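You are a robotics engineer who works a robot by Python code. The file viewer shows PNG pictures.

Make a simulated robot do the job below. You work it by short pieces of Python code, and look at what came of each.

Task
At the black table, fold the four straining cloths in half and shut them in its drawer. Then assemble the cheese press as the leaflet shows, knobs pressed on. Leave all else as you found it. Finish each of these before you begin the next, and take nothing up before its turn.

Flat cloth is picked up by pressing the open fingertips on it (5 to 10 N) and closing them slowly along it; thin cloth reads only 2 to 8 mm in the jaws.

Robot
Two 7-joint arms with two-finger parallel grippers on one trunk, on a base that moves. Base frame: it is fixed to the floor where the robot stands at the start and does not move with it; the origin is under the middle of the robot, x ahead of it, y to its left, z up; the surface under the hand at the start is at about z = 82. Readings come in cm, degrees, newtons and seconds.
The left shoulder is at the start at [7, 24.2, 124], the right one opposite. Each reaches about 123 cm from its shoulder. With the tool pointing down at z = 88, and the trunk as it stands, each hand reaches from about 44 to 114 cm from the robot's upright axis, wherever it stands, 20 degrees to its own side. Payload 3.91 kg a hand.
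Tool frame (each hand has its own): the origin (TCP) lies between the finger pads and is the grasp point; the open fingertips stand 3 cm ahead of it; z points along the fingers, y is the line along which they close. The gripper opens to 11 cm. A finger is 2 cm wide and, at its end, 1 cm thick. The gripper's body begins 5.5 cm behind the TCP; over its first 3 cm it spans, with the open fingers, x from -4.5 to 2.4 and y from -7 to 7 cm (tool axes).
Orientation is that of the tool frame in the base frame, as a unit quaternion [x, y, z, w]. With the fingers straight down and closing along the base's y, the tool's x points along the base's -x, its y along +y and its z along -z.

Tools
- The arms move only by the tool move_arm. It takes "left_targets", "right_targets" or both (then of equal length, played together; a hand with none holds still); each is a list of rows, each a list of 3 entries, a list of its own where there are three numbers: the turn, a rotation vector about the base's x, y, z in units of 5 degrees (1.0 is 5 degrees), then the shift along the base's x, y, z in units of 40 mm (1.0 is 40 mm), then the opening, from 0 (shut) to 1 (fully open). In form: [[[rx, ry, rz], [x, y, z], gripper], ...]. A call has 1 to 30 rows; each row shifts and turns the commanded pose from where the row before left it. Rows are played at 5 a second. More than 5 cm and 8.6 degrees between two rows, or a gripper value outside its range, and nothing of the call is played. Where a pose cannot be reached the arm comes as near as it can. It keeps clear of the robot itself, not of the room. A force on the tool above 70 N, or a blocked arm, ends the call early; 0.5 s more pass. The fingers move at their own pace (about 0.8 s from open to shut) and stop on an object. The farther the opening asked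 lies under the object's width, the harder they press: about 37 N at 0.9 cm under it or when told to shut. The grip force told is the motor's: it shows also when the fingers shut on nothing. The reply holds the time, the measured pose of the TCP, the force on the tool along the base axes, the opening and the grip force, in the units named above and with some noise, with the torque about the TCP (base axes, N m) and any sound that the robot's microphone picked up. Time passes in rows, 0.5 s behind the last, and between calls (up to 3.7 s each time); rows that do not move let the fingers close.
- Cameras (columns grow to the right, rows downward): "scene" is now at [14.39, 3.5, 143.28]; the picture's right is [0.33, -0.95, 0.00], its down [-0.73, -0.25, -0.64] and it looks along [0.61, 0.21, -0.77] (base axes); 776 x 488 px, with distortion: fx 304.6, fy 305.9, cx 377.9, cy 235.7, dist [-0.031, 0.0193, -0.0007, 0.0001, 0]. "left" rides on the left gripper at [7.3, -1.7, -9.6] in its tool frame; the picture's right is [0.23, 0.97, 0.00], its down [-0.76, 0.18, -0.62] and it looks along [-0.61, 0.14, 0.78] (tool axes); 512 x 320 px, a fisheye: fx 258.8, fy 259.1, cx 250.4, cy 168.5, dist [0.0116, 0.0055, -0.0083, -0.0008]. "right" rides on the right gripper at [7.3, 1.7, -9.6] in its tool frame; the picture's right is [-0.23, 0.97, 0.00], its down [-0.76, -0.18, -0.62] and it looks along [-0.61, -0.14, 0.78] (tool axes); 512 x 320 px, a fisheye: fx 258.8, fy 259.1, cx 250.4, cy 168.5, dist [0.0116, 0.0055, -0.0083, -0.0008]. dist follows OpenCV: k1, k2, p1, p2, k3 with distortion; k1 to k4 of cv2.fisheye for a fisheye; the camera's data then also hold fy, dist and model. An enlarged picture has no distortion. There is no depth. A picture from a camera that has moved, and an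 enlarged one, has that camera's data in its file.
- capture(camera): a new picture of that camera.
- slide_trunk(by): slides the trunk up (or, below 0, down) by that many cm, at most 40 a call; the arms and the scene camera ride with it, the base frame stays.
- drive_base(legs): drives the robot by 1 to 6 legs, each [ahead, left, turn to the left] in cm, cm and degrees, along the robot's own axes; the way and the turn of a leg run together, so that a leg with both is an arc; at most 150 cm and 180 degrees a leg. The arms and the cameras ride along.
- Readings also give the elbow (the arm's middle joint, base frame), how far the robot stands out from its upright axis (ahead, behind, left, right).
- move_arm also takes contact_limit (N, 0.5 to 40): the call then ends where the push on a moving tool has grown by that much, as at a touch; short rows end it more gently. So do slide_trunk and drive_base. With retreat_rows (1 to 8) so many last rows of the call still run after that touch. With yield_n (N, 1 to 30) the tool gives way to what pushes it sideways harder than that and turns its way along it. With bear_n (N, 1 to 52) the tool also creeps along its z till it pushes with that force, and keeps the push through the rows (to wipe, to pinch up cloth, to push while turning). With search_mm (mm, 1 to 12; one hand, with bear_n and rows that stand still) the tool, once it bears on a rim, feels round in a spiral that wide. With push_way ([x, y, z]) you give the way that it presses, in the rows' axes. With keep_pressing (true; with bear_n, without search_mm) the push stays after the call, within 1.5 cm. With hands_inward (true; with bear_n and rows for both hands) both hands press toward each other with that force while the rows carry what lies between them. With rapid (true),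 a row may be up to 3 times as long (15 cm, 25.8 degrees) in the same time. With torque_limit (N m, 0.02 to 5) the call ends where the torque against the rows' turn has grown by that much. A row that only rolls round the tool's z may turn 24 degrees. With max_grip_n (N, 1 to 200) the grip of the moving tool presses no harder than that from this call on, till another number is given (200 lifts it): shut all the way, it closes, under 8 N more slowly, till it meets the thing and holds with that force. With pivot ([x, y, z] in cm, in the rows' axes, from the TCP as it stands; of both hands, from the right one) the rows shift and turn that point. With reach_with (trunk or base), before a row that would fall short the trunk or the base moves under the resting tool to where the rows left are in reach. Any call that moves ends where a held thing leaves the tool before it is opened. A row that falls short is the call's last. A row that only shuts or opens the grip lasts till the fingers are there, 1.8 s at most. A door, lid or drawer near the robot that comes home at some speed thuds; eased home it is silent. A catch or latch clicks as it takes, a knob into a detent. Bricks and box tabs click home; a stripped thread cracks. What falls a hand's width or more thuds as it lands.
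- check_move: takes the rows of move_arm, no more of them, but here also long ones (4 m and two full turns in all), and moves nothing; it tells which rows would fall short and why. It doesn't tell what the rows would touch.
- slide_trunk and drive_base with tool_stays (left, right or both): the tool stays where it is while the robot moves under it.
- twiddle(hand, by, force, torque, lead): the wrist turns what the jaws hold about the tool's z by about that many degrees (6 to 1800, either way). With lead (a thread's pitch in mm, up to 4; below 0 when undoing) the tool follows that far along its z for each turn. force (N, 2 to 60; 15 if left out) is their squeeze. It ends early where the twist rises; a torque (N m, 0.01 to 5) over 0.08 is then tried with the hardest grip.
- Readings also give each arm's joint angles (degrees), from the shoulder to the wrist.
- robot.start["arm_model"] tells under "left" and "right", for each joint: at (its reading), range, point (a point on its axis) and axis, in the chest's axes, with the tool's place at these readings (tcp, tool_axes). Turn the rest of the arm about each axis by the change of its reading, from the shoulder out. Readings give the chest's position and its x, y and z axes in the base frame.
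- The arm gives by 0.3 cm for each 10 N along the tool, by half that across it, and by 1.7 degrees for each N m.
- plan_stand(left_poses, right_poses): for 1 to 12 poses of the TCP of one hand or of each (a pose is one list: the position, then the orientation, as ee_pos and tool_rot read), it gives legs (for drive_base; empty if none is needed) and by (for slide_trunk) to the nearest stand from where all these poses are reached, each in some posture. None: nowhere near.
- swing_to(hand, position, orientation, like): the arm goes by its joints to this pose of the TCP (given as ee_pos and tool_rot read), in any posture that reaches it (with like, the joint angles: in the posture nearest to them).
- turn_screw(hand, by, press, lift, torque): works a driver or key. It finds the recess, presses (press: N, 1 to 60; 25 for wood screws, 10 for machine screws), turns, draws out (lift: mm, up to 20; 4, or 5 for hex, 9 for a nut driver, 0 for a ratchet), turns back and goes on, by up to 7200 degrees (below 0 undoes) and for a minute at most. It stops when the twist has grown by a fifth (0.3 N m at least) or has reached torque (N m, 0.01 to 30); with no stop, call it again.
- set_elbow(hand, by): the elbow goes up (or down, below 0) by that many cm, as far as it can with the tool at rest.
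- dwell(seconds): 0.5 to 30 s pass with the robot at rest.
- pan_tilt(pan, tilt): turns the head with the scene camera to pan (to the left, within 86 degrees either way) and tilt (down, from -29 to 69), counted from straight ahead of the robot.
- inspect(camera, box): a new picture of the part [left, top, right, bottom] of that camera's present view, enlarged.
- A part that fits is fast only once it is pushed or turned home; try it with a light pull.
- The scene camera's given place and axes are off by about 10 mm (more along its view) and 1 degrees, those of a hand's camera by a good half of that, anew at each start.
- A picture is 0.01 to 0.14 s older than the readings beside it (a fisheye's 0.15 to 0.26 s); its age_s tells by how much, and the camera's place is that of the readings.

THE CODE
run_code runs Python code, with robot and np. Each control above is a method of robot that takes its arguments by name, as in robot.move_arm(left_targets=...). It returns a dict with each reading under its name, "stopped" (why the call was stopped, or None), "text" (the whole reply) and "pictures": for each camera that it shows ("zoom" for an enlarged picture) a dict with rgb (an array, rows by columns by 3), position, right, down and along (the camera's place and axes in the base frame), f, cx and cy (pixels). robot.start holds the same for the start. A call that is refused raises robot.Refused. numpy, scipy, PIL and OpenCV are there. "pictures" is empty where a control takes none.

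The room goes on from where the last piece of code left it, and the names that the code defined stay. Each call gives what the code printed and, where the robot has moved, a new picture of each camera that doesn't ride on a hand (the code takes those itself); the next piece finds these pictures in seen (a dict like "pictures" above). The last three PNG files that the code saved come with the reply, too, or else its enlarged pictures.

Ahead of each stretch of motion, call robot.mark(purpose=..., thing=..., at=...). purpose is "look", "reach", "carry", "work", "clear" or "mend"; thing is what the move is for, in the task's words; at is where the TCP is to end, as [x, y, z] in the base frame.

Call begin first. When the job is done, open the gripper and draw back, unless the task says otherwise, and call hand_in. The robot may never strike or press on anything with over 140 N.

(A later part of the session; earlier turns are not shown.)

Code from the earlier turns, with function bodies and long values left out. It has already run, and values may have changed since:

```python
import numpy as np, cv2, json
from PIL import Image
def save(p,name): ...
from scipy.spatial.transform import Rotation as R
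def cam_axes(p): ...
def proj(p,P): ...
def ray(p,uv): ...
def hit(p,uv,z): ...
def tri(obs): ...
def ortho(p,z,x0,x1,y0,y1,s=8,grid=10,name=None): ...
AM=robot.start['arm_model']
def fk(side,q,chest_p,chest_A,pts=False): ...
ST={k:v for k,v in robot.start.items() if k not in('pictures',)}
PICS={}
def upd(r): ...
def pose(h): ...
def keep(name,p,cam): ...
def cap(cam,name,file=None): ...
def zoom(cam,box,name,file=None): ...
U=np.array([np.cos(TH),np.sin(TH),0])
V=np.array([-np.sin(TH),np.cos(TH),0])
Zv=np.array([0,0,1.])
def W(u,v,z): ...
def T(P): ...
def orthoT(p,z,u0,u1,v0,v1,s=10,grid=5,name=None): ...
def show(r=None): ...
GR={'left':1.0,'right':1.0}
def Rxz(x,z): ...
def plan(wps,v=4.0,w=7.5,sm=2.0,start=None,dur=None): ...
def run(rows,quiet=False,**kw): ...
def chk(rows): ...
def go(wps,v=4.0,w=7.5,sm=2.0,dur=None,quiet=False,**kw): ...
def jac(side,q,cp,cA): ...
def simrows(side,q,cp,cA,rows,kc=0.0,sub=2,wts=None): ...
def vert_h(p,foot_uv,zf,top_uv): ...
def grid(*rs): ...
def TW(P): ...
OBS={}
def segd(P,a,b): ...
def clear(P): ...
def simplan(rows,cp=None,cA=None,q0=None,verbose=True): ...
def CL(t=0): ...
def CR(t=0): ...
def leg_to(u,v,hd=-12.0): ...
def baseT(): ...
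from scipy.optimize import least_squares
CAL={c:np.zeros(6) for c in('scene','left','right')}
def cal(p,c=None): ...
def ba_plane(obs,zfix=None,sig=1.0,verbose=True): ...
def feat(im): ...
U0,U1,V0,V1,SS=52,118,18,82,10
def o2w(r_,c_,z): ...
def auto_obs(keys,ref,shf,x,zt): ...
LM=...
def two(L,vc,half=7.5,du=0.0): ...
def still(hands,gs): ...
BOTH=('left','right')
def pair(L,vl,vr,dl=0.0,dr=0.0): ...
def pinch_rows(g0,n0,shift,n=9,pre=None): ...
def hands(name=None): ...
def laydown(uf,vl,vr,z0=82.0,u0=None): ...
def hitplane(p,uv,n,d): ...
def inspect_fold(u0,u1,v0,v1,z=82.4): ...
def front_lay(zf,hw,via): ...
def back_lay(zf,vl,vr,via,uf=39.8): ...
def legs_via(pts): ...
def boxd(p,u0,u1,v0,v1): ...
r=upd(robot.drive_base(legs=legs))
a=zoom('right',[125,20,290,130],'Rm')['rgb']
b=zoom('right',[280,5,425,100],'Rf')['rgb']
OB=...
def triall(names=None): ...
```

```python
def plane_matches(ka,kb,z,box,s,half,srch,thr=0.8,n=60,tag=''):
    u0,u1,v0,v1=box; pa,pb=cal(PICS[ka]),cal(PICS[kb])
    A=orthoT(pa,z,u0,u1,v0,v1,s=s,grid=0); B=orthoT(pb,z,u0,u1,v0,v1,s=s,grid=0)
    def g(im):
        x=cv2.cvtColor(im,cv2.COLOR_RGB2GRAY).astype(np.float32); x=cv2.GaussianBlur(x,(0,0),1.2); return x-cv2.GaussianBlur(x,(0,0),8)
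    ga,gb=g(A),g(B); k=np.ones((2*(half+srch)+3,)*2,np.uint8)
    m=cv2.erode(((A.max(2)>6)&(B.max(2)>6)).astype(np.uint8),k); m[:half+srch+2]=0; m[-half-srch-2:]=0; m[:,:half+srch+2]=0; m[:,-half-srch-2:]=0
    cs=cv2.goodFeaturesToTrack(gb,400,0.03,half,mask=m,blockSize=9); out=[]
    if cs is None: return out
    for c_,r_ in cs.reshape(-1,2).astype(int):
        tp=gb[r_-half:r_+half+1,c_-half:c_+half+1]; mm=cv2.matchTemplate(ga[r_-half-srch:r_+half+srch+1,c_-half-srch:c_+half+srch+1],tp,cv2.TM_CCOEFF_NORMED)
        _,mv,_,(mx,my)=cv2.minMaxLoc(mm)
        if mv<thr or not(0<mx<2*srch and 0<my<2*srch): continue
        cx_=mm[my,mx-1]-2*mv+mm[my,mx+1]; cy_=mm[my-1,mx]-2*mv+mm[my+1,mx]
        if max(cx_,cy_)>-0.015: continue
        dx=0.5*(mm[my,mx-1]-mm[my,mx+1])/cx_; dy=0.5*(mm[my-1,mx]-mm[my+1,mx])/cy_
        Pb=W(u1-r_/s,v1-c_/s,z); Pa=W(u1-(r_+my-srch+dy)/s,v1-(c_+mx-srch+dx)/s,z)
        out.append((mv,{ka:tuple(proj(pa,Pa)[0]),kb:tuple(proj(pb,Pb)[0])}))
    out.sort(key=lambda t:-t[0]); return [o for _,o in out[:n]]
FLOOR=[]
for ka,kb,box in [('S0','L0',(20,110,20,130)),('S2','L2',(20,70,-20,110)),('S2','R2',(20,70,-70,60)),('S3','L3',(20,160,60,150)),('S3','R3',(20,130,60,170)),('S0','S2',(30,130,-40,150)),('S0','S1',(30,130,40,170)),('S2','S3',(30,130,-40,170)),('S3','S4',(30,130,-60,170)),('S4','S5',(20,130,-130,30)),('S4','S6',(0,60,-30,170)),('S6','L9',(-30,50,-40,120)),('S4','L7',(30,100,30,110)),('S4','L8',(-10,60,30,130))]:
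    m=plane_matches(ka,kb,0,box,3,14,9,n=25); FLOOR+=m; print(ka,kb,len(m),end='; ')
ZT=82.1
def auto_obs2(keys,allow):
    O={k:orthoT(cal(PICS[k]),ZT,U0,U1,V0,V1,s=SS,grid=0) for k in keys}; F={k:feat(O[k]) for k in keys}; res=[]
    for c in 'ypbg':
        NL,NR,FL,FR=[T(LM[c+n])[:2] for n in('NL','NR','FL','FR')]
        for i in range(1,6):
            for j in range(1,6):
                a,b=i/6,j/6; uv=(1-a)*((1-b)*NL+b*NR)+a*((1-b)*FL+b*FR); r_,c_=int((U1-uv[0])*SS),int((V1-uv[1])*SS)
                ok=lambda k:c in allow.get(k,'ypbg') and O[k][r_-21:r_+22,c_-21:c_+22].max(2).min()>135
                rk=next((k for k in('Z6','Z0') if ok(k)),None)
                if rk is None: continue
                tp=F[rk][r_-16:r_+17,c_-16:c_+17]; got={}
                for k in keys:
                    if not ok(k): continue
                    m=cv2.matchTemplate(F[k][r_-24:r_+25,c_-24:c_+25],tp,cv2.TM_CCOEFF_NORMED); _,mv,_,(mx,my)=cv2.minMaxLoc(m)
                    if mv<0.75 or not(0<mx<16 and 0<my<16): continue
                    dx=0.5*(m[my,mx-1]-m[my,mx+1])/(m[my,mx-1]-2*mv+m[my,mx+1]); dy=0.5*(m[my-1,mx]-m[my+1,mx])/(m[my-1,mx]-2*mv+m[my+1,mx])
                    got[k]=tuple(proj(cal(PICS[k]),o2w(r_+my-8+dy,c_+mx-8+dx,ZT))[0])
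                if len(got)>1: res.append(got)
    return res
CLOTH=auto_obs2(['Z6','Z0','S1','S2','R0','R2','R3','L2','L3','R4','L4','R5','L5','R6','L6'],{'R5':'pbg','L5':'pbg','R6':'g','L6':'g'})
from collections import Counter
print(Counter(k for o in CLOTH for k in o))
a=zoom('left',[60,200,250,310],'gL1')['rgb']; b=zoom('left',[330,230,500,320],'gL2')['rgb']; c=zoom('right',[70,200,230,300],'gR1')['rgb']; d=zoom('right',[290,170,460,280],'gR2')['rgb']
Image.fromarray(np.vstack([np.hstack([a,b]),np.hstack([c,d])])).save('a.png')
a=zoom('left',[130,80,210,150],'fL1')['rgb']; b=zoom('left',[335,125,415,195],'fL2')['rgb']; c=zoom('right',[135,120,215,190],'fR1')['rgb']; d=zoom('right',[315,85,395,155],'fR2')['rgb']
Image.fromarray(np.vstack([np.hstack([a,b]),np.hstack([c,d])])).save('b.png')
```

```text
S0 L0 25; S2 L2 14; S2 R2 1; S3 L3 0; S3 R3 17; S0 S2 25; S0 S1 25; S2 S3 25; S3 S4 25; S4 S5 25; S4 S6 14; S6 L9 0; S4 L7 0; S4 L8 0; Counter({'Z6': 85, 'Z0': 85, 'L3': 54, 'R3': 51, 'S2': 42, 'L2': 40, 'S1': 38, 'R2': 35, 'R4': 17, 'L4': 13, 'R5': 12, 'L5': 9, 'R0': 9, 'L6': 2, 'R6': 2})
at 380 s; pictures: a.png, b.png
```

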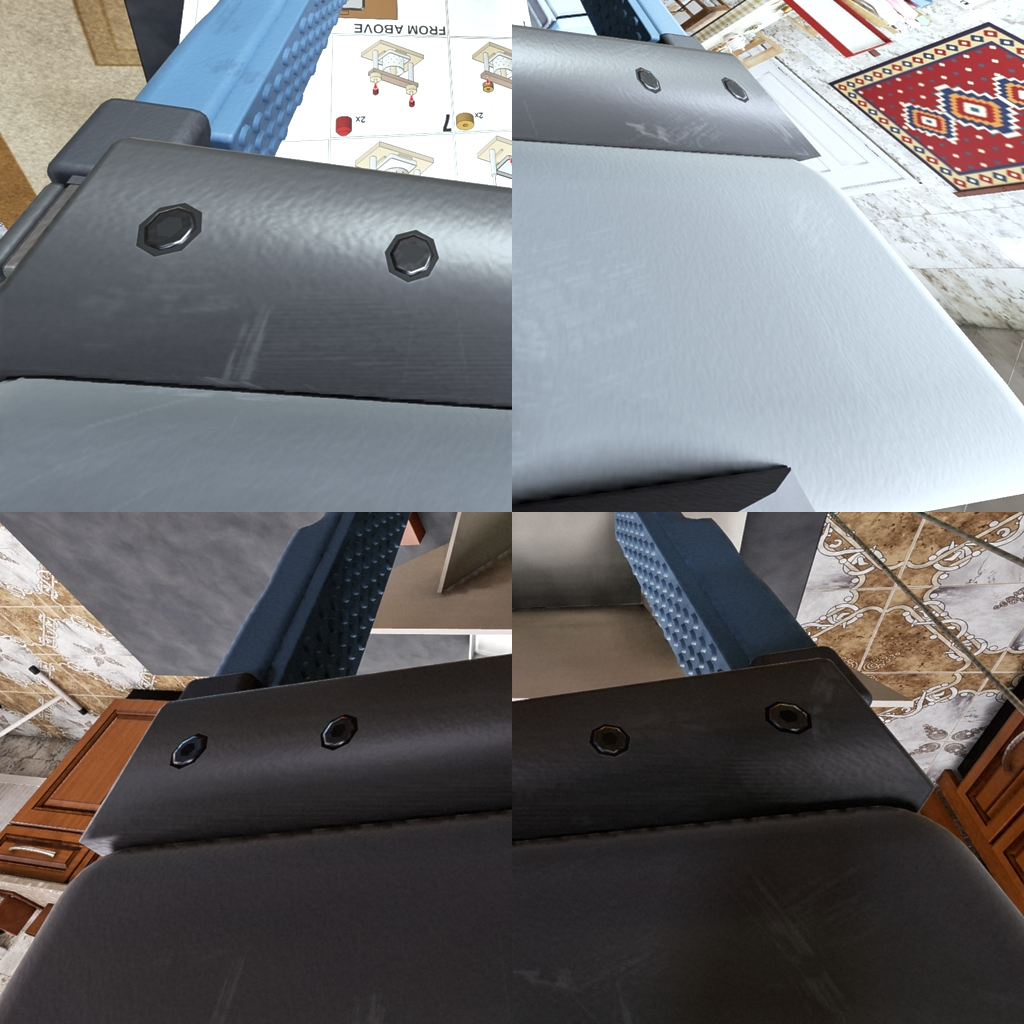

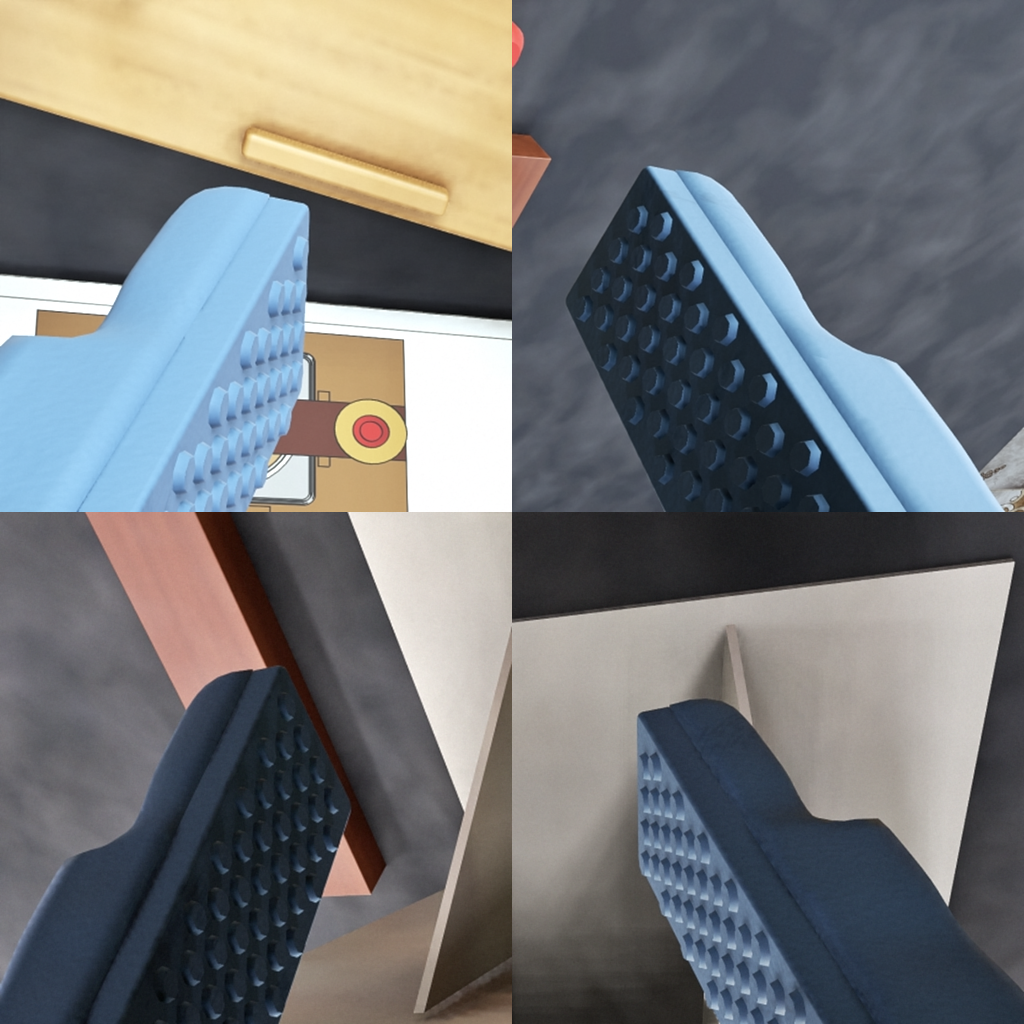

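```python
from scipy.sparse import lil_matrix
def onorm(A): u_,_,vt=np.linalg.svd(A); return u_@vt
MOUNT={}
for h in BOTH:
    Ps=[];As=[]
    for k,p in PICS.items():
        if p['cam']==h:
            Rt=R.from_quat(p['quat']).as_matrix(); Ps.append(Rt.T@(np.array(p['position'])-p['tcp'])); As.append(cam_axes(p)@Rt)
    MOUNT[h]=(np.median(Ps,0),onorm(np.median(As,0))); print(h,MOUNT[h][0].round(3),np.std(Ps,0).round(3))
def camray(p,uv):
    q=dict(p); q['right'],q['down'],q['along']=np.eye(3); return ray(q,uv)[0]
TOOLOBS=[('fL1',(308,205),'pad',-1,9.97),('fL2',(137,166),'pad',1,9.97),('fR1',(283,155),'pad',-1,9.74),('fR2',(127,202),'pad',1,9.74),
 ('fL2',(54,300),'padf',1,9.97),('fR1',(351,298),'padf',-1,9.74),
 ('gL1',(170,229),'so',-1,0),('gL1',(412,255),'si',-1,0),('gL2',(136,79),'si',1,0),('gL2',(224,90),'so',1,0),
 ('gR1',(190,238),'so',-1,0),('gR1',(339,220),'si',-1,0),('gR2',(98,228),'si',1,0),('gR2',(277,205),'so',1,0)]
OB['baseNL'].update({'Z4':(478,413)}); OB['baseFL'].update({'Z4':(250,341)})
OB['p1tip'].update({'Z4':(324,161)}); OB['p2tip'].update({'Z4':(546,216)})
OB['barL'].update({'Z4':(115,201),'Z5':(288,431),'R0':(186,142),'R2':(62,97),'R6':(468,18),'R5':(26,121)}); OB['barR'].update({'Z5':(246,301),'Z7':(248,282),'R6':(116,74)})
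PKEY={}
def posekey(p): return (p['cam'],)+tuple(np.round(p['position'],0).astype(int))
def run_ba(tracks,sig_pose=(0.06,0.08),verbose=True):
    """tracks: list of (obs{pic:uv}, zfix|None, sigma_px)"""
    cams=['scene','left','right']; rec=[]
    pk=sorted({k for o,_,_ in tracks for k in o})
    bases=[tuple(ST['robot x, y, heading'])]; poses=[]
    def bidx(p):
        for i,b in enumerate(bases):
            if np.abs(np.array(b)-p['base']).max()<0.6: return i
        bases.append(tuple(p['base'])); return len(bases)-1
    def pidx(p):
        for i,(c,x,a) in enumerate(poses):
            if c==p['cam'] and np.linalg.norm(x-p['position'])<0.12 and np.abs(a-np.array(p['along'])).max()<0.002: return i
        poses.append((p['cam'],np.array(p['position'],float),np.array(p['along'],float))); return len(poses)-1
    PI={k:(cams.index(PICS[k]['cam']),bidx(PICS[k]),pidx(PICS[k])) for k in pk}
    ti=[];D=[];O0=[];A0=[];ci=[];bi=[];pi=[];wt=[];names=[]
    for t,(o,zf,sg) in enumerate(tracks):
        for k,uv in o.items():
            p=PICS[k]; ti.append(t); D.append(camray(p,uv)); O0.append(p['position']); A0.append(onorm(cam_axes(p))); ci.append(PI[k][0]); bi.append(PI[k][1]); pi.append(PI[k][2]); names.append(k)
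            wt.append(1/np.hypot(sg/p['f'],0.0004))
    ti,D,O0,A0,ci,bi,pi,wt=map(np.array,(ti,D,O0,A0,ci,bi,pi,wt)); nT=len(tracks); nb=len(bases); npz=len(poses)
    zf=np.array([np.nan if t[1] is None else t[1] for t in tracks]); Bo=np.array([[b[0],b[1],0] for b in bases])
    TD=np.array([camray(PICS[o[0]],o[1]) for o in TOOLOBS])
    def unpack(x): return x[:18].reshape(3,6),x[18:27],np.vstack([np.zeros(3),x[27:27+3*(nb-1)].reshape(-1,3)]),x[27+3*(nb-1):].reshape(-1,6)
    def rays(x):
        C,G,B,Pn=unpack(x); Rc=R.from_rotvec(np.radians(C[:,:3])).as_matrix()
        d=np.einsum('nij,nj->ni',Rc[ci],D); d=np.einsum('ni,nij->nj',d,A0); o=O0+np.einsum('ni,nij->nj',C[ci,3:],A0)
        d=d+np.cross(np.radians(Pn[pi,:3]),d); o=o+Pn[pi,3:]
        w=np.zeros_like(d); w[:,2]=np.radians(B[bi,2]); d=d+np.cross(w,d); o=o+np.cross(w,o-Bo[bi]); o[:,:2]+=B[bi,:2]
        return o,d/np.linalg.norm(d,axis=1,keepdims=True)
    def solve(o,d):
        M=np.eye(3)-d[:,:,None]*d[:,None,:]; ww=wt/50
        for it in range(2):
            Aa=np.zeros((nT,3,3)); bb=np.zeros((nT,3)); np.add.at(Aa,ti,M*ww[:,None,None]**2); np.add.at(bb,ti,np.einsum('nij,nj->ni',M,o)*ww[:,None]**2)
            f=~np.isnan(zf); Aa[f,2,2]+=1e8; bb[f,2]+=1e8*zf[f]; Aa+=1e-9*np.eye(3)
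            X=np.linalg.solve(Aa,bb[:,:,None])[:,:,0]; dist=np.linalg.norm(X[ti]-o,axis=1); ww=wt/dist
        return X,np.einsum('nij,nj->ni',M,X[ti]-o),ww
    def toolres(x):
        C,G,B,Pn=unpack(x); out=[]
        for (k,uv,kind,sg,w_),dc in zip(TOOLOBS,TD):
            h=PICS[k]['cam']; c=C[cams.index(h)]; o=MOUNT[h][0]+c[3:]@MOUNT[h][1]; d=R.from_rotvec(np.radians(c[:3])).apply(dc)@MOUNT[h][1]
            Pt={'pad':[G[0],sg*(w_/2+G[1]),G[2]],'padf':[-G[0],sg*(w_/2+G[1]),G[2]],'so':[G[3],sg*G[4],G[5]],'si':[G[6],sg*G[7],G[8]]}[kind]
            e=np.array(Pt)-o; e-=d*(e@d); out.append(e/0.02)
        return np.array(out)
    sp=np.array([[0.05]*3+[0.05]*3 if c=='scene' else [sig_pose[1]]*3+[sig_pose[0]]*3 for c,_,_ in poses])
    def res(x):
        C,G,B,Pn=unpack(x); o,d=rays(x); X,e,ww=solve(o,d); r=e*ww[:,None]
        n=np.linalg.norm(r,axis=1,keepdims=True); r=r*np.sqrt(np.log1p((n/2)**2)*4/np.maximum(n**2,1e-12))
        return np.concatenate([r.ravel(),toolres(x).ravel(),C[0]/1.0,C[1:].ravel()/0.7,[(G[0]-0.95)/0.1,(G[1]-0.05)/0.08,(G[2]-2.98)/0.06],(B[1:]/[0.3,0.3,0.15]).ravel(),(Pn/sp).ravel()])
    x0=np.r_[CAL['scene'],CAL['left'],CAL['right'],[0.95,0.05,2.98,2,4.5,-5.5,2,2.5,-5.5],np.zeros(3*(nb-1)+6*npz)]
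    s=least_squares(res,x0,method='trf',max_nfev=25); x=s.x; C,G,B,Pn=unpack(x)
    o,d=rays(x); X,e,ww=solve(o,d)
    cov=np.linalg.inv(s.jac.T@s.jac)
    if verbose:
        for i,c in enumerate(cams): print(c,C[i].round(2),'+-',np.sqrt(np.diag(cov))[6*i:6*i+6].round(2))
        print('G',G.round(2),'tool res',np.linalg.norm(toolres(x),axis=1).round(1)); print('bases',[(np.round(b).tolist(),B[i].round(2).tolist()) for i,b in enumerate(bases)])
        rn=np.linalg.norm(e*ww[:,None],axis=1); nm=np.array(names)
        print({k:(int((nm==k).sum()),round(float(np.median(rn[nm==k])),1)) for k in pk})
        print('pose nuisance rms',{c:np.sqrt((Pn[[i for i,p in enumerate(poses) if p[0]==c]]**2).mean(0)).round(2).tolist() for c in cams})
    return C,X,dict(PI=PI,Pn=Pn,B=B)
def tracks_all(): return [(o,None,1.5) for o in OB.values() if len(o)>1]+[(o,ZT,0.4) for o in CLOTH]+[(o,0.0,0.4) for o in FLOOR]
import time; t0=time.time(); C,Xs,info=run_ba(tracks_all()); print(time.time()-t0)
print({k:T(x).round(2).tolist() for k,x in zip([k for k,o in OB.items() if len(o)>1],Xs)})
```

```text
left [ 7.25  -1.661 -9.586] [0.019 0.017 0.01 ]
right [ 7.351  1.657 -9.603] [0.037 0.097 0.011]
scene [ 0.01  0.51  0.46  0.65 -0.46 -1.25] +- [0.03 0.03 0.03 0.04 0.05 0.05]
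left [-0.29  0.1   0.38 -1.05 -0.37  0.77] +- [0.04 0.05 0.04 0.02 0.02 0.03]
right [-0.47 -0.45 -0.53 -0.22  0.06 -1.17] +- [0.05 0.04 0.04 0.01 0.02 0.03]
G [ 0.97  0.07  2.86  2.3   4.6  -6.47  2.29  2.53 -6.46] tool res [0.9 0.9 0.6 1.  0.5 1.  0.4 0.1 0.6 0.6 0.5 0.7 0.4 0.6]
bases [([68.0, -86.0, 78.0], [0.0, 0.0, 0.0]), ([0.0, -0.0, 0.0], [-0.07, 0.07, -0.02]), ([16.0, 53.0, -13.0], [-0.05, 0.03, -0.01]), ([-7.0, 52.0, -12.0], [-0.01, 0.0, -0.03])]
{'L0': (25, 0.1), 'L2': (54, 0.2), 'L3': (54, 0.2), 'L4': (13, 0.4), 'L5': (9, 0.2), 'L6': (2, 0.2), 'Lb': (14, 0.3), 'Lt': (4, 0.6), 'R0': (10, 0.3), 'R2': (37, 0.4), 'R3': (68, 0.1), 'R4': (17, 0.2), 'R5': (13, 0.4), 'R6': (4, 0.4), 'Rf': (3, 0.1), 'Rm': (4, 0.5), 'S0': (75, 0.2), 'S1': (63, 0.2), 'S2': (107, 0.2), 'S3': (67, 0.1), 'S4': (64, 0.1), 'S5': (25, 0.1), 'S6': (14, 0.2), 'Sb': (12, 0.2), 'Sp': (7, 0.2), 'St': (4, 0.8), 'Z0': (85, 0.2), 'Z4': (5, 0.9), 'Z5': (2, 0.3), 'Z6': (85, 0.2), 'Z7': (1, 0.5)}
pose nuisance rms {'scene': [0.01, 0.01, 0.02, 0.02, 0.02, 0.02], 'left': [0.04, 0.03, 0.03, 0.06, 0.03, 0.06], 'right': [0.03, 0.02, 0.03, 0.05, 0.04, 0.03]}
6.28462815284729
{'p2tip': [68.22, -23.74, 103.35], 'p2sh': [68.25, -23.73, 95.7], 'p1tip': [72.36, -4.05, 103.3], 'p1sh': [72.4, -4.06, 95.68], 'baseNL': [60.23, -24.44, 83.64], 'baseFL': [65.26, -0.15, 83.89], 'baseFR': [80.45, -3.34, 84.03], 'cFl': [68.82, -6.67, 84.46], 'cFr': [74.51, -7.78, 84.6], 'cRf': [77.31, -12.44, 84.7], 'cRn': [76.32, -18.08, 84.67], 'cLf': [64.3, -9.65, 84.52], 'cLn': [63.17, -15.36, 84.76], 'cNr': [71.79, -20.93, 84.78], 'knob1': [78.11, 15.94, 84.28], 'barL': [85.54, 19.63, 84.02], 'ring1': [110.75, -7.29, 84.98], 'barR': [105.48, 19.52, 84.11], 'knob2': [111.53, 17.72, 84.57], 'mould': [109.61, 6.15, 89.44], 'foltop': [110.24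, -18.0, 92.72], 'ring2': [111.0, -29.07, 84.94], 'plateNR': [101.61, -29.57, 82.67]}
at 380 s; pictures: none, as the robot has not moved
```

```python
for i,c in enumerate(['scene','left','right']): CAL[c]=C[i].copy()
PT=dict(zip([k for k,o in OB.items() if len(o)>1],Xs))
ims=[orthoT(cal(PICS[k]),84.1,57,77,1,21,s=26,grid=2) for k in ('St','Lt','Z4')]
Image.fromarray(np.hstack(ims)).save('a.png')
ims=[orthoT(cal(PICS[k]),84.65,58,83,-29,2,s=24,grid=2) for k in ('Sb','Lb')]
Image.fromarray(np.hstack(ims)).save('b.png')
```

```text
at 380 s; pictures: a.png, b.png
```

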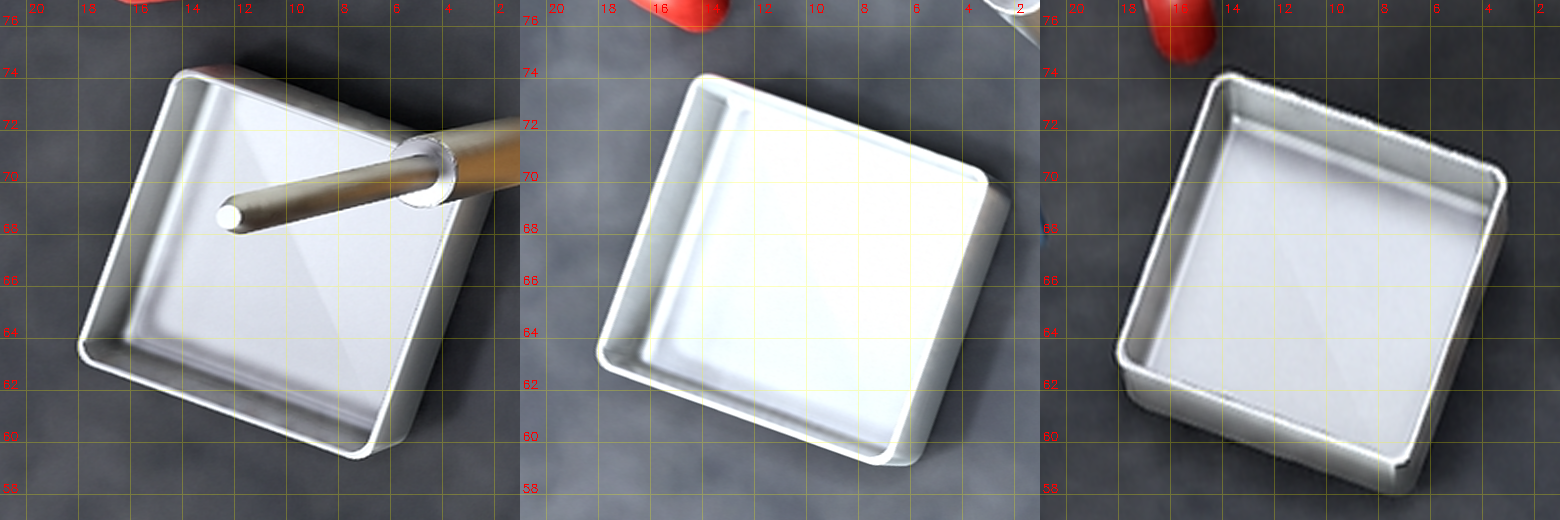

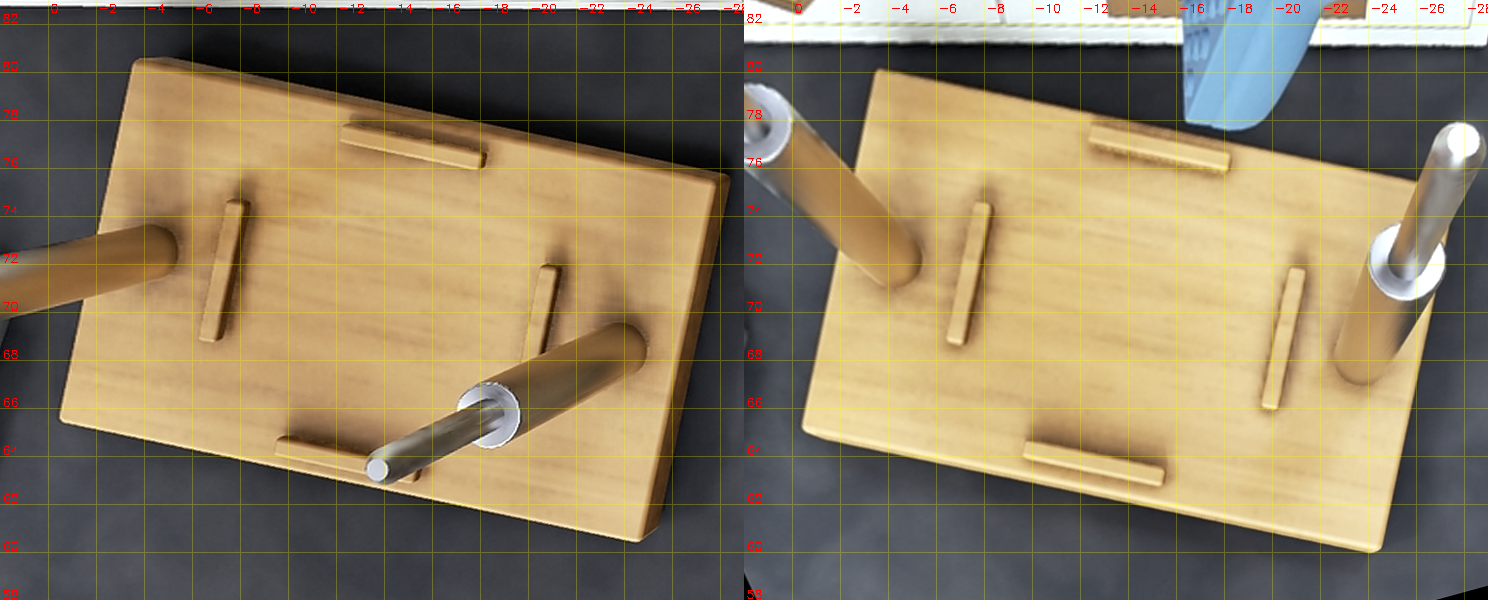

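```python
from scipy.ndimage import map_coordinates, gaussian_filter
def fit_outline(model,x0,pics,mode='edge',rad=6,iters=4,draw=None,chan=None,sign=0,prior=None):
    """model(x,pic)->list of polylines (n,3); finds edges/ridges along the normals and fits x"""
    x=np.array(x0,float); G={}
    for k in pics:
        im=PICS[k]['rgb'].astype(float); G[k]=gaussian_filter(im,(0.8,0.8,0)) if chan is None else gaussian_filter(chan(im),0.8)[:,:,None]
    Cp={k:cal(PICS[k]) for k in pics}
    for it in range(iters):
        data={}; rr=rad if it<iters-1 else max(2.5,rad/2)
        for k in pics:
            L=[proj(Cp[k],P) for P in model(x,k)]; uv=np.vstack(L); tg=np.vstack([np.gradient(l,axis=0) for l in L]); n=np.c_[tg[:,1],-tg[:,0]]; n/=np.linalg.norm(n,axis=1,keepdims=True)+1e-9
            s=np.arange(-rr-2,rr+2.01,0.25); Q=uv[:,None,:]+s[None,:,None]*n[:,None,:]
            prof=np.stack([map_coordinates(G[k][:,:,c],[Q[...,1],Q[...,0]],order=1,mode='nearest') for c in range(G[k].shape[2])],-1)
            if mode=='edge':
                d=prof[:,12:-4]-prof[:,4:-12]; sc=np.linalg.norm(d,axis=-1) if sign==0 else sign*d.mean(-1)
            else:
                g=prof.mean(-1); sc=np.minimum(g[:,8:-8]-g[:,:-16],g[:,8:-8]-g[:,16:])
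            j=sc.argmax(1); H,Wd=G[k].shape[:2]
            ok=(sc.max(1)>6)&(j>0)&(j<sc.shape[1]-1)&(uv[:,0]>4)&(uv[:,0]<Wd-4)&(uv[:,1]>4)&(uv[:,1]<H-4)
            data[k]=(uv+s[8:-8][j][:,None]*n,n,ok)
        def res(x):
            r=[((np.vstack([proj(Cp[k],P) for P in model(x,k)])-data[k][0])*data[k][1]).sum(1)[data[k][2]] for k in pics]
            if prior is not None: r.append((x-np.array(x0))/np.array(prior))
            return np.concatenate(r)
        s_=least_squares(res,x,loss='cauchy',f_scale=0.7); x=s_.x
    r=res(x)
    if draw:
        ims=[]
        for k in pics:
            im=np.ascontiguousarray(PICS[k]['rgb'].copy())
            for P in model(x,k):
                for q in proj(Cp[k],P)[::2]:
                    if np.isfinite(q).all(): cv2.circle(im,(int(round(q[0]*16)),int(round(q[1]*16))),12,(0,255,0),-1,shift=4)
            ims.append(np.pad(im,((0,512-im.shape[0]),(0,0),(0,0))))
        Image.fromarray(np.hstack(ims)).save(draw)
    return x,(len(r),round(float(np.median(np.abs(r))),2))
def yawv(a): a=np.radians(a); return np.cos(a)*U-np.sin(a)*V, np.sin(a)*U+np.cos(a)*V   # (u',v'): v' leans toward +u by a
def sq_model(x,k):
    a,b=yawv(x[3]); c=W(*x[:3]); t=np.linspace(-5.2,5.2,30)[:,None]; h=x[4]/2
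    return [c+a*h+t*b,c-a*h+t*b,c+b*h+t*a,c-b*h+t*a]
tray,e=fit_outline(sq_model,[66.7,10.5,84.1,19.5,11.85],['St','Lt','Z4'],mode='ridge',rad=4,draw='a.png'); print(tray.round(2),e)
ta,tb=yawv(tray[3]); tc=W(*tray[:3]); gp=tc-ta*tray[4]/2; gp[2]=86.0; RT=Rxz(tb,-Zv)
rows=plan({'left':[(W(60,0,108),R.from_rotvec([0,0,np.radians(-60)])*CL(0)*R.from_rotvec([0,0,np.radians(-90)]) if False else Rxz(tb*0.8-ta*0.6,-Zv),0.5),(gp+Zv*12,RT,0.25),(gp+Zv*4,RT,0.25)]},v=[4,3.5,2.5],w=8); chk(rows); simplan(rows)
```

```text
[66.64 10.6  84.1  19.63 11.76] (230, 0.18)
20 rows: every row is in reach
left end elbow [ 31. -26. 121.] clear {'post1': 15} margins [108, 59, 70, 8, 93, 22, 15]
at 380 s; pictures: scene
```

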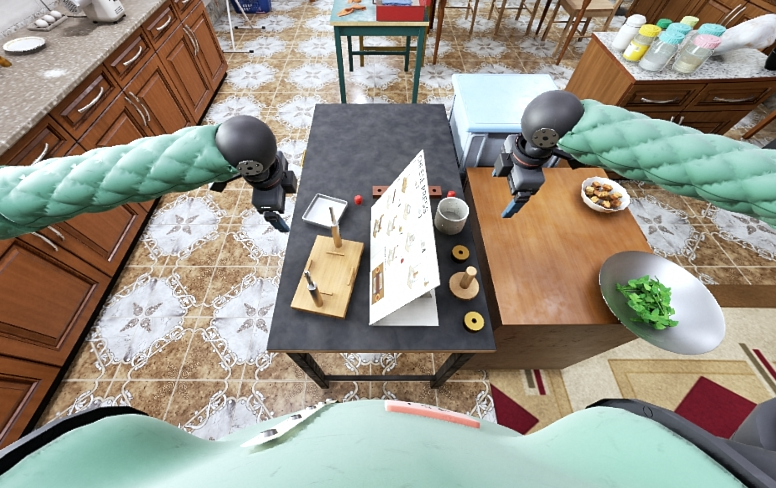

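```python
import inspect as _I
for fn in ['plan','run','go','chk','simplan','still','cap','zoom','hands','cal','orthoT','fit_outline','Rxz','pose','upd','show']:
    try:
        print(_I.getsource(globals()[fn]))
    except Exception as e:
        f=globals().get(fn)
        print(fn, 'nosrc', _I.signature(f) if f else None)
print(OBS if 'OBS' in globals() else None)
cap('scene','S0n','a.png')
hands('b.png')
```

```text
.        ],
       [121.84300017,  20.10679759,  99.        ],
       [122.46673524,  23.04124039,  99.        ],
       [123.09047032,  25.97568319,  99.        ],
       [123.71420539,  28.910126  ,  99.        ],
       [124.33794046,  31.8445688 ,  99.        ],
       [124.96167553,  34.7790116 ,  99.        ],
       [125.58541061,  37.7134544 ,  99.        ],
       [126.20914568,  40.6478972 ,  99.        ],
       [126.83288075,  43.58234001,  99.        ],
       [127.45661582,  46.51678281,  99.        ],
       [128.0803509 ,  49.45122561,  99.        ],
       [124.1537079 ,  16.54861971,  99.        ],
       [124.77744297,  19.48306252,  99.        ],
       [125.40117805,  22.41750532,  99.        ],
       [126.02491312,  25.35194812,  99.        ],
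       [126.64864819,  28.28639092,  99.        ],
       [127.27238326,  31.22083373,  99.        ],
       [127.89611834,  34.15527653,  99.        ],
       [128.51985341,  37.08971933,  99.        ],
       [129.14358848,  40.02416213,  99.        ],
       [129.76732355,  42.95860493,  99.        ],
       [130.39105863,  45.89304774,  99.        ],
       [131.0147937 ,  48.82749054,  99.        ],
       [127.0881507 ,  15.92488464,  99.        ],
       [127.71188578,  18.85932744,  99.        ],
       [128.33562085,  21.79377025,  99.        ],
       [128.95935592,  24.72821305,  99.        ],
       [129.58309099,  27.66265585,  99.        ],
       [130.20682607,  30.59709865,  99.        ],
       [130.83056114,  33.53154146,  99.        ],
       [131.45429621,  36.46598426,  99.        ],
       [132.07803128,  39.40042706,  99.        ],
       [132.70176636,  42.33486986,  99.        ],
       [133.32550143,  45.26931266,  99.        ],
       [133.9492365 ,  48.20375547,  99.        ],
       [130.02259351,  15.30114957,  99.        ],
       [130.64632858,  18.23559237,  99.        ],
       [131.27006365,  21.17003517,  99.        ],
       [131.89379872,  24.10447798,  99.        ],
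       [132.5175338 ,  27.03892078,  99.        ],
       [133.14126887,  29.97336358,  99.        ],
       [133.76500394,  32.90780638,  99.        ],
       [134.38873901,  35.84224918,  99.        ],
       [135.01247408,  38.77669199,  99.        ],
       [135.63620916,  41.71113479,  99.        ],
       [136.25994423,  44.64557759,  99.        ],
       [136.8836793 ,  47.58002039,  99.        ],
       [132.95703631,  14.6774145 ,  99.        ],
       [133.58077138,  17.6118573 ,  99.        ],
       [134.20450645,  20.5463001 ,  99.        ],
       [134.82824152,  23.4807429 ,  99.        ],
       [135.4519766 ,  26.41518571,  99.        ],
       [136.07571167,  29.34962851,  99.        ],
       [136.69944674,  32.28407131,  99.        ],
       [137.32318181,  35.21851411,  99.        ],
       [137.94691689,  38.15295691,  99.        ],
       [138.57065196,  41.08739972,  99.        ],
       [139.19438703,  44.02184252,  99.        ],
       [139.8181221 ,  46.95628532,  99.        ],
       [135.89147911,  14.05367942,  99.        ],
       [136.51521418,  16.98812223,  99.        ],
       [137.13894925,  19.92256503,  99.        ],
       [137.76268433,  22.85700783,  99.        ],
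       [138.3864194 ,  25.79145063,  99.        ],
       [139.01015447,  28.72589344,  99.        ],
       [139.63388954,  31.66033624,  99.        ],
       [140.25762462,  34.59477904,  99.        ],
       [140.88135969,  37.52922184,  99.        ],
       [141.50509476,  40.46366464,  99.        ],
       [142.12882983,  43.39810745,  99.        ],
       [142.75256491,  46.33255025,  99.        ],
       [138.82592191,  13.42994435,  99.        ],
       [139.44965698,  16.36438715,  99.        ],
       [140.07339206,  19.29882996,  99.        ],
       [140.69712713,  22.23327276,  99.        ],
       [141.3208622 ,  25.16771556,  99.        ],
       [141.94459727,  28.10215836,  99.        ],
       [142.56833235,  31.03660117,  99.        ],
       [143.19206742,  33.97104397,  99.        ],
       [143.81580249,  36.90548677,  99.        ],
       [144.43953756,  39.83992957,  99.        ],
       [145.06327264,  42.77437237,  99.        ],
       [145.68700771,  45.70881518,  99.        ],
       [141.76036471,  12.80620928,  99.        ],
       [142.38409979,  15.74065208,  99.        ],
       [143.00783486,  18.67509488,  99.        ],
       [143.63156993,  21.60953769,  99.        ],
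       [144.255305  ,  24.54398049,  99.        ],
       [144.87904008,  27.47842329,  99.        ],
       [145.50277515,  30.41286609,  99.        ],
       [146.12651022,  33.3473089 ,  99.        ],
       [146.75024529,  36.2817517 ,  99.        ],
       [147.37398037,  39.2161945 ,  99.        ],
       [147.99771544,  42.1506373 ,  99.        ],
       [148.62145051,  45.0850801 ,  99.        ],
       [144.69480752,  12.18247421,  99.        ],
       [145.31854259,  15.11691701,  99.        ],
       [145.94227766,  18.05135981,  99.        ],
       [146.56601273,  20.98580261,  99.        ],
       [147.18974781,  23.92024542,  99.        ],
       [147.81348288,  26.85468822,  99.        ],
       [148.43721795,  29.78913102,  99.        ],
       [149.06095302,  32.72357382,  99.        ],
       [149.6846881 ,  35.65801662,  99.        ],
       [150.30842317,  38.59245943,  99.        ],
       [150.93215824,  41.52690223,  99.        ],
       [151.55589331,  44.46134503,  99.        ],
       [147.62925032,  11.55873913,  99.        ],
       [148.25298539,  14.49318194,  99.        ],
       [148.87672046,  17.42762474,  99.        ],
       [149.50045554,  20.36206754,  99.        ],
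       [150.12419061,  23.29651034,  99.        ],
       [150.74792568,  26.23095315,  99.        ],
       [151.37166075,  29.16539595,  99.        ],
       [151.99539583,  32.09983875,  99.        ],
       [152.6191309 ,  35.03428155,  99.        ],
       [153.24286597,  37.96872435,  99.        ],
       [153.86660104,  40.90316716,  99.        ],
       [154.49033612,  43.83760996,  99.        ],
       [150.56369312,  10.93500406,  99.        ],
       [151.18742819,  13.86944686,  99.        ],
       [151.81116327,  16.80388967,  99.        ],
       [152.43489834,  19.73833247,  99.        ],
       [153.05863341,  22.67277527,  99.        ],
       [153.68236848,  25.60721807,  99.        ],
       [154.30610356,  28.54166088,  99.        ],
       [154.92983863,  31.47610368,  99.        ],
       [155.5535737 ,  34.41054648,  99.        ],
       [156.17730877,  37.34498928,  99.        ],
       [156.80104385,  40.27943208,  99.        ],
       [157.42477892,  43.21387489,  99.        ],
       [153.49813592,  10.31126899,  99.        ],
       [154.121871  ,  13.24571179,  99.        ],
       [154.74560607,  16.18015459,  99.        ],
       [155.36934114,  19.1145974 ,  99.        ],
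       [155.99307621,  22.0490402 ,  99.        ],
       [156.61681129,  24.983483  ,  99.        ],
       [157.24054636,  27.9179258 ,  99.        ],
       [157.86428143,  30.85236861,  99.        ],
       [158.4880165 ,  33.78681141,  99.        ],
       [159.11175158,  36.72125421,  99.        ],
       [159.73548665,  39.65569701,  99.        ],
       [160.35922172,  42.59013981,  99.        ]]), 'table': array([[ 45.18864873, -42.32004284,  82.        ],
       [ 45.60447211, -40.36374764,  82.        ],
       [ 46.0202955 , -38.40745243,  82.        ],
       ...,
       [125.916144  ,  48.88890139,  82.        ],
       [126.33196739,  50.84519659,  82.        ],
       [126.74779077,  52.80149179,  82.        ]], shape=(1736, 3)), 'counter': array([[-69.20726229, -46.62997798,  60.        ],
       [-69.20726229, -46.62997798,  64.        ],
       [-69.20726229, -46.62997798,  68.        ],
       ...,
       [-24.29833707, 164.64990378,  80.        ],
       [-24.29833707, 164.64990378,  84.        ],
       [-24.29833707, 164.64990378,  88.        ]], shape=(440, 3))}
at 380 s; pictures: a.png, b.png
```

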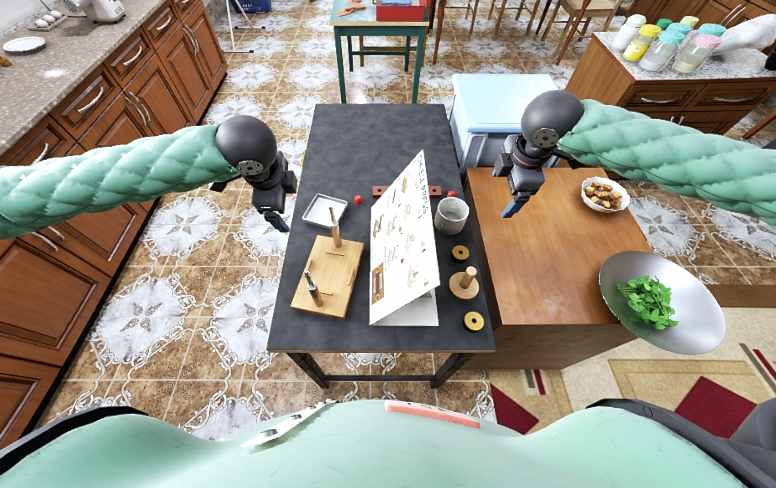

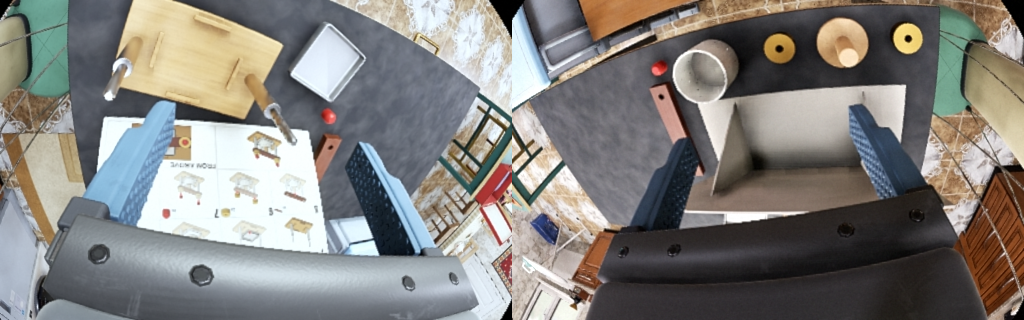

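```python
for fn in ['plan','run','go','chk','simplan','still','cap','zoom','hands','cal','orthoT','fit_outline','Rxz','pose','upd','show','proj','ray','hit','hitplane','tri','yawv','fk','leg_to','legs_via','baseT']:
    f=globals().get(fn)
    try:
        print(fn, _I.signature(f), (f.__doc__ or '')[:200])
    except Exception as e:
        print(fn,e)
print(list(OBS.keys()), [len(OBS[k]) for k in OBS])
print('gp',T(gp),'tray',tray,'ta',ta,'tb',tb,'tc',tc)
print(GR)
print(ST.keys())
import dis
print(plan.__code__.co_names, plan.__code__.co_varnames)
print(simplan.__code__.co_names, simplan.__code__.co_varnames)
zoom('scene',[270,170,390,340],'Sz1','a.png')
zoom('scene',[410,170,510,350],'Sz2','b.png')
```

```text
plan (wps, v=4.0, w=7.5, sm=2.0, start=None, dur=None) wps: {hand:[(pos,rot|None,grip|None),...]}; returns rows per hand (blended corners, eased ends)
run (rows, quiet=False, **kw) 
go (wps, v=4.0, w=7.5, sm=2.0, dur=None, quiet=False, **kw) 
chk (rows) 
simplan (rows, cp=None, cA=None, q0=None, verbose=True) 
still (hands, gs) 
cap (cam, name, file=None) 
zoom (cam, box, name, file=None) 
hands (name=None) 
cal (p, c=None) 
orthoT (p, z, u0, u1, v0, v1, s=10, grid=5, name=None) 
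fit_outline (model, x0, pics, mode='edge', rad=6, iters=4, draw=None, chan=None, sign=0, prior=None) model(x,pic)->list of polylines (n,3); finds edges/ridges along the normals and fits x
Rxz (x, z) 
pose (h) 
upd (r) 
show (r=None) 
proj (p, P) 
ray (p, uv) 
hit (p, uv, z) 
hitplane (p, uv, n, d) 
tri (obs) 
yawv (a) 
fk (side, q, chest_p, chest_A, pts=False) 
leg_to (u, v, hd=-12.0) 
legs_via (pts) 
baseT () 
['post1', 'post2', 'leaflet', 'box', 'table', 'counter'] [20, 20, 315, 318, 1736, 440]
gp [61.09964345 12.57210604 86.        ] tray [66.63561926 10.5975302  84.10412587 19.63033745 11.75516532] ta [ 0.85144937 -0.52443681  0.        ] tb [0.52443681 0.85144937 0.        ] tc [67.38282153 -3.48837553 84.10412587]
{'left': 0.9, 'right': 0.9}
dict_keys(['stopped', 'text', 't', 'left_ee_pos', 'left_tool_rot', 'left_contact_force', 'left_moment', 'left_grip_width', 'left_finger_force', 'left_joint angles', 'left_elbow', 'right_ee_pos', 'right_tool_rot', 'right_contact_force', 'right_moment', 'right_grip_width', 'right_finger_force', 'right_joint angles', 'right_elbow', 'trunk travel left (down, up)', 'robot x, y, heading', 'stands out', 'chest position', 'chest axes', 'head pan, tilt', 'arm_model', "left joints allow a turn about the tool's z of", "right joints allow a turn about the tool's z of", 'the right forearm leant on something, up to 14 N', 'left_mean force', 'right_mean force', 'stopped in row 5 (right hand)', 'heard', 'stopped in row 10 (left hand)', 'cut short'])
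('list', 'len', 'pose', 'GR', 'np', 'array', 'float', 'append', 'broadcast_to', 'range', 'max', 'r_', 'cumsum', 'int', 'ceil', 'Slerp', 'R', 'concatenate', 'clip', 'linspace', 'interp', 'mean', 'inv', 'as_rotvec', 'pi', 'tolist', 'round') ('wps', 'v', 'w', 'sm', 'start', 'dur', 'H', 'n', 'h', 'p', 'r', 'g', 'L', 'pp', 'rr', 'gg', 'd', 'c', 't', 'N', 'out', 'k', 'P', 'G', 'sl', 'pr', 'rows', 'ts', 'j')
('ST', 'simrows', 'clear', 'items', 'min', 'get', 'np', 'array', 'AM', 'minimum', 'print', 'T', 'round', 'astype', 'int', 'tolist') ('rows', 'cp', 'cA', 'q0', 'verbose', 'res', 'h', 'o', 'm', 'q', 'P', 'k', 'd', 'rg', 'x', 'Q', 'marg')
at 380 s; pictures: a.png, b.png
```

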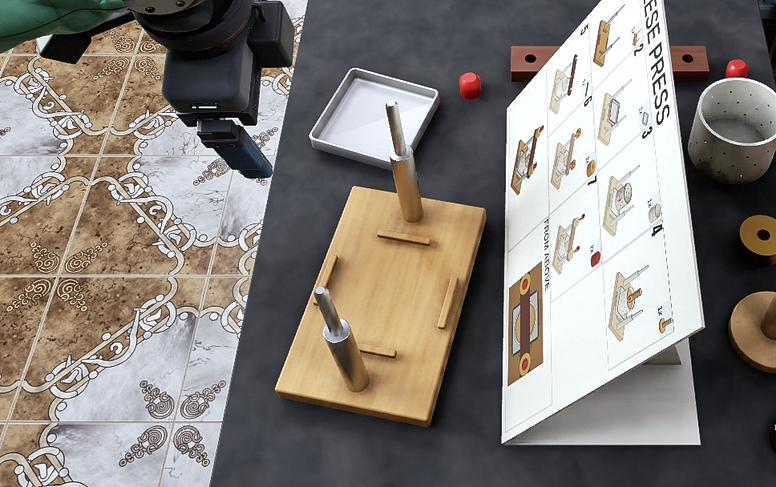

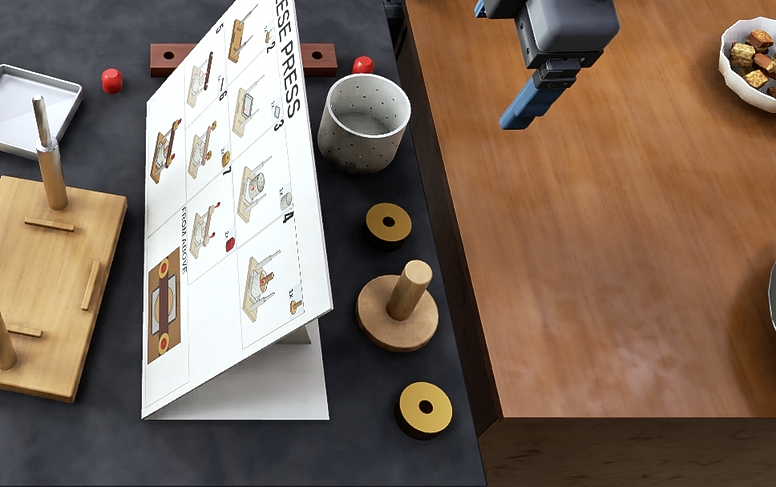

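```python
RT=Rxz(tb,-Zv)
p0,r0=pose('left')
print(T(p0))
from scipy.spatial.transform import Slerp
def slerp(a,b,t): return Slerp([0,1],R.concatenate([a,b]))([t])[0]
rows=plan({'left':[(W(61.0,8.0,104),slerp(r0,RT,0.8),0.4),(gp+np.array([0,0,4.0]),RT,0.25)]},v=3.6,w=7.5)
print({k:len(v) for k,v in rows.items()})
print(chk(rows))
res=simplan(rows)
print(robot.start['arm_model']['left'] if False else [ (j['range']) for j in AM['left']['joints']] if 'joints' in AM['left'] else AM['left'].keys())
```

```text
[ 64.64312156 -14.04689771 117.09      ]
{'left': 18}
18 rows: every row is in reach
{'stopped': None, 'text': 'every row is in reach', 'every row is in reach': '', 'pictures': {}}
left end elbow [ 31. -26. 122.] clear {'post1': 15} margins [108, 60, 69, 8, 95, 22, 16]
dict_keys(['at', 'range', 'point', 'axis', 'slides', 'tcp', 'tool_axes'])
at 380 s; pictures: scene
```

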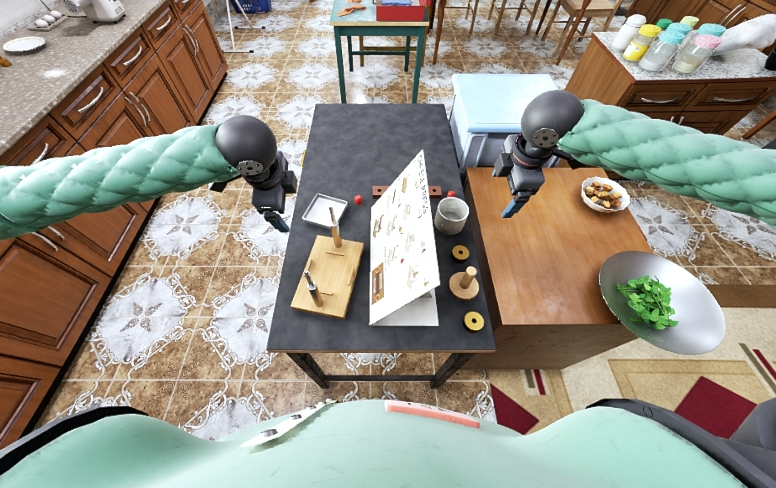

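```python
robot.mark(purpose="reach", thing="tray of the cheese press", at=list(map(float,gp)))
r=run(rows)
cap('left','Lg1','a.png')
zoom('scene',[270,150,390,290],'Sz1','b.png')
```

```text
left T [61.21 12.68 89.92] F(T) [-0.   0.1  0.2] w 2.87 gf 0.1 elbowT [ 30. -23. 126.] q [64, 37, -89, 81, 71, -72, -153]
right T [112.62 -11.11 117.97] F(T) [0.1 0.2 0.5] w 9.74 gf 0.1 elbowT [156. -40. 135.] q [60, 66, -68, 132, 68, -90, -27]
  | left joints allow a turn about the tool's z of: [20.0, -360.0]
at 385 s; pictures: scene, a.png, b.png
```

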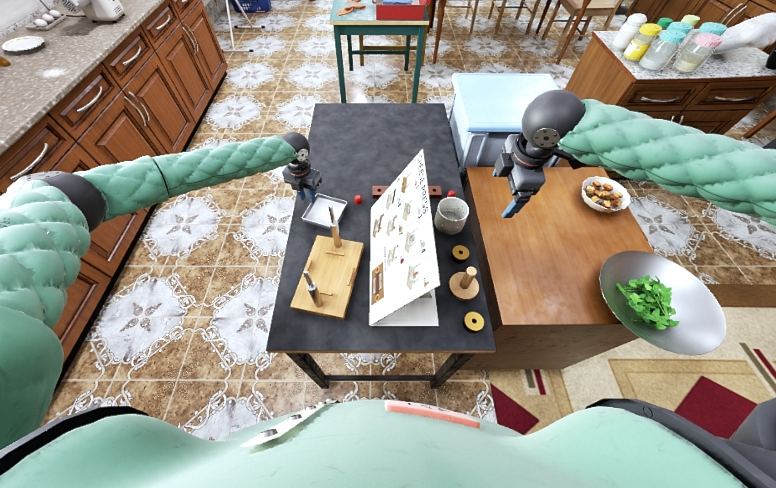

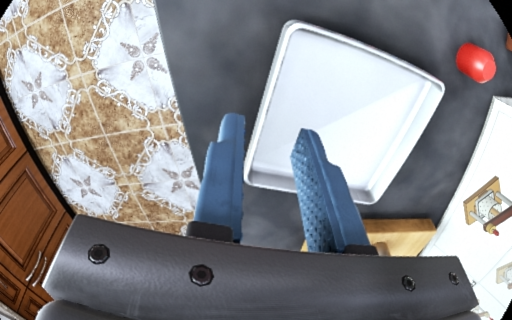

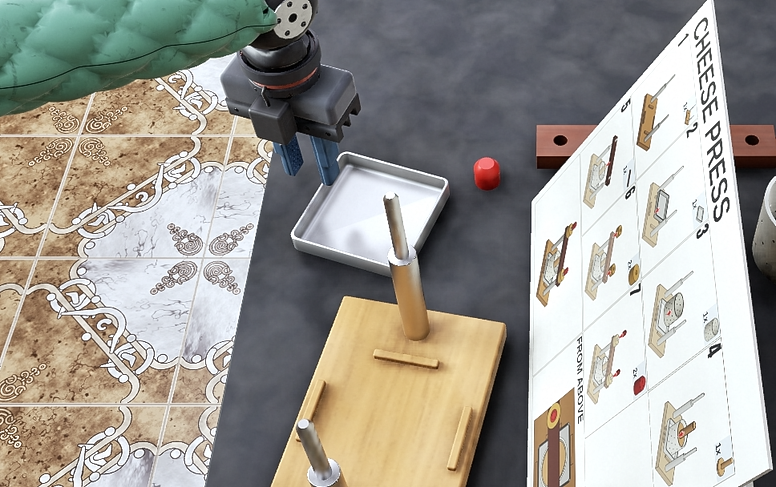

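```python
from PIL import Image, ImageDraw
def overlay(p,polys,name,s=2,cols=None):
    im=Image.fromarray(p['rgb']).resize((p['rgb'].shape[1]*s,p['rgb'].shape[0]*s),Image.BICUBIC); d=ImageDraw.Draw(im)
    for i,P in enumerate(polys):
        P=np.atleast_2d(P); uv=np.array([proj(p,x) for x in P]).reshape(-1,2)
        uv=(uv+0.5)*s-0.5
        c=(cols[i] if cols else ['red','lime','cyan','yellow','magenta'][i%5])
        for a in uv: d.ellipse([a[0]-1,a[1]-1,a[0]+1,a[1]+1],fill=c)
    im.save(name)
def square(c,a,b,L,n=12):
    t=np.linspace(-1,1,n)[:,None]*L/2
    return np.vstack([c+a*L/2+b*t,c-a*L/2+b*t,c+b*L/2+a*t,c-b*L/2+a*t])
def circle(c,rad,n=36,ax=None):
    th=np.linspace(0,2*np.pi,n,endpoint=False)[:,None]
    a,b=(U,V) if ax is None else ax
    return c+rad*(np.cos(th)*a+np.sin(th)*b)
overlay(cal(PICS['Lg1']),[square(tc,ta,tb,11.76),np.array([gp-[0,0,1.9]])],'a.png')
```

```text
at 385 s; pictures: a.png
```

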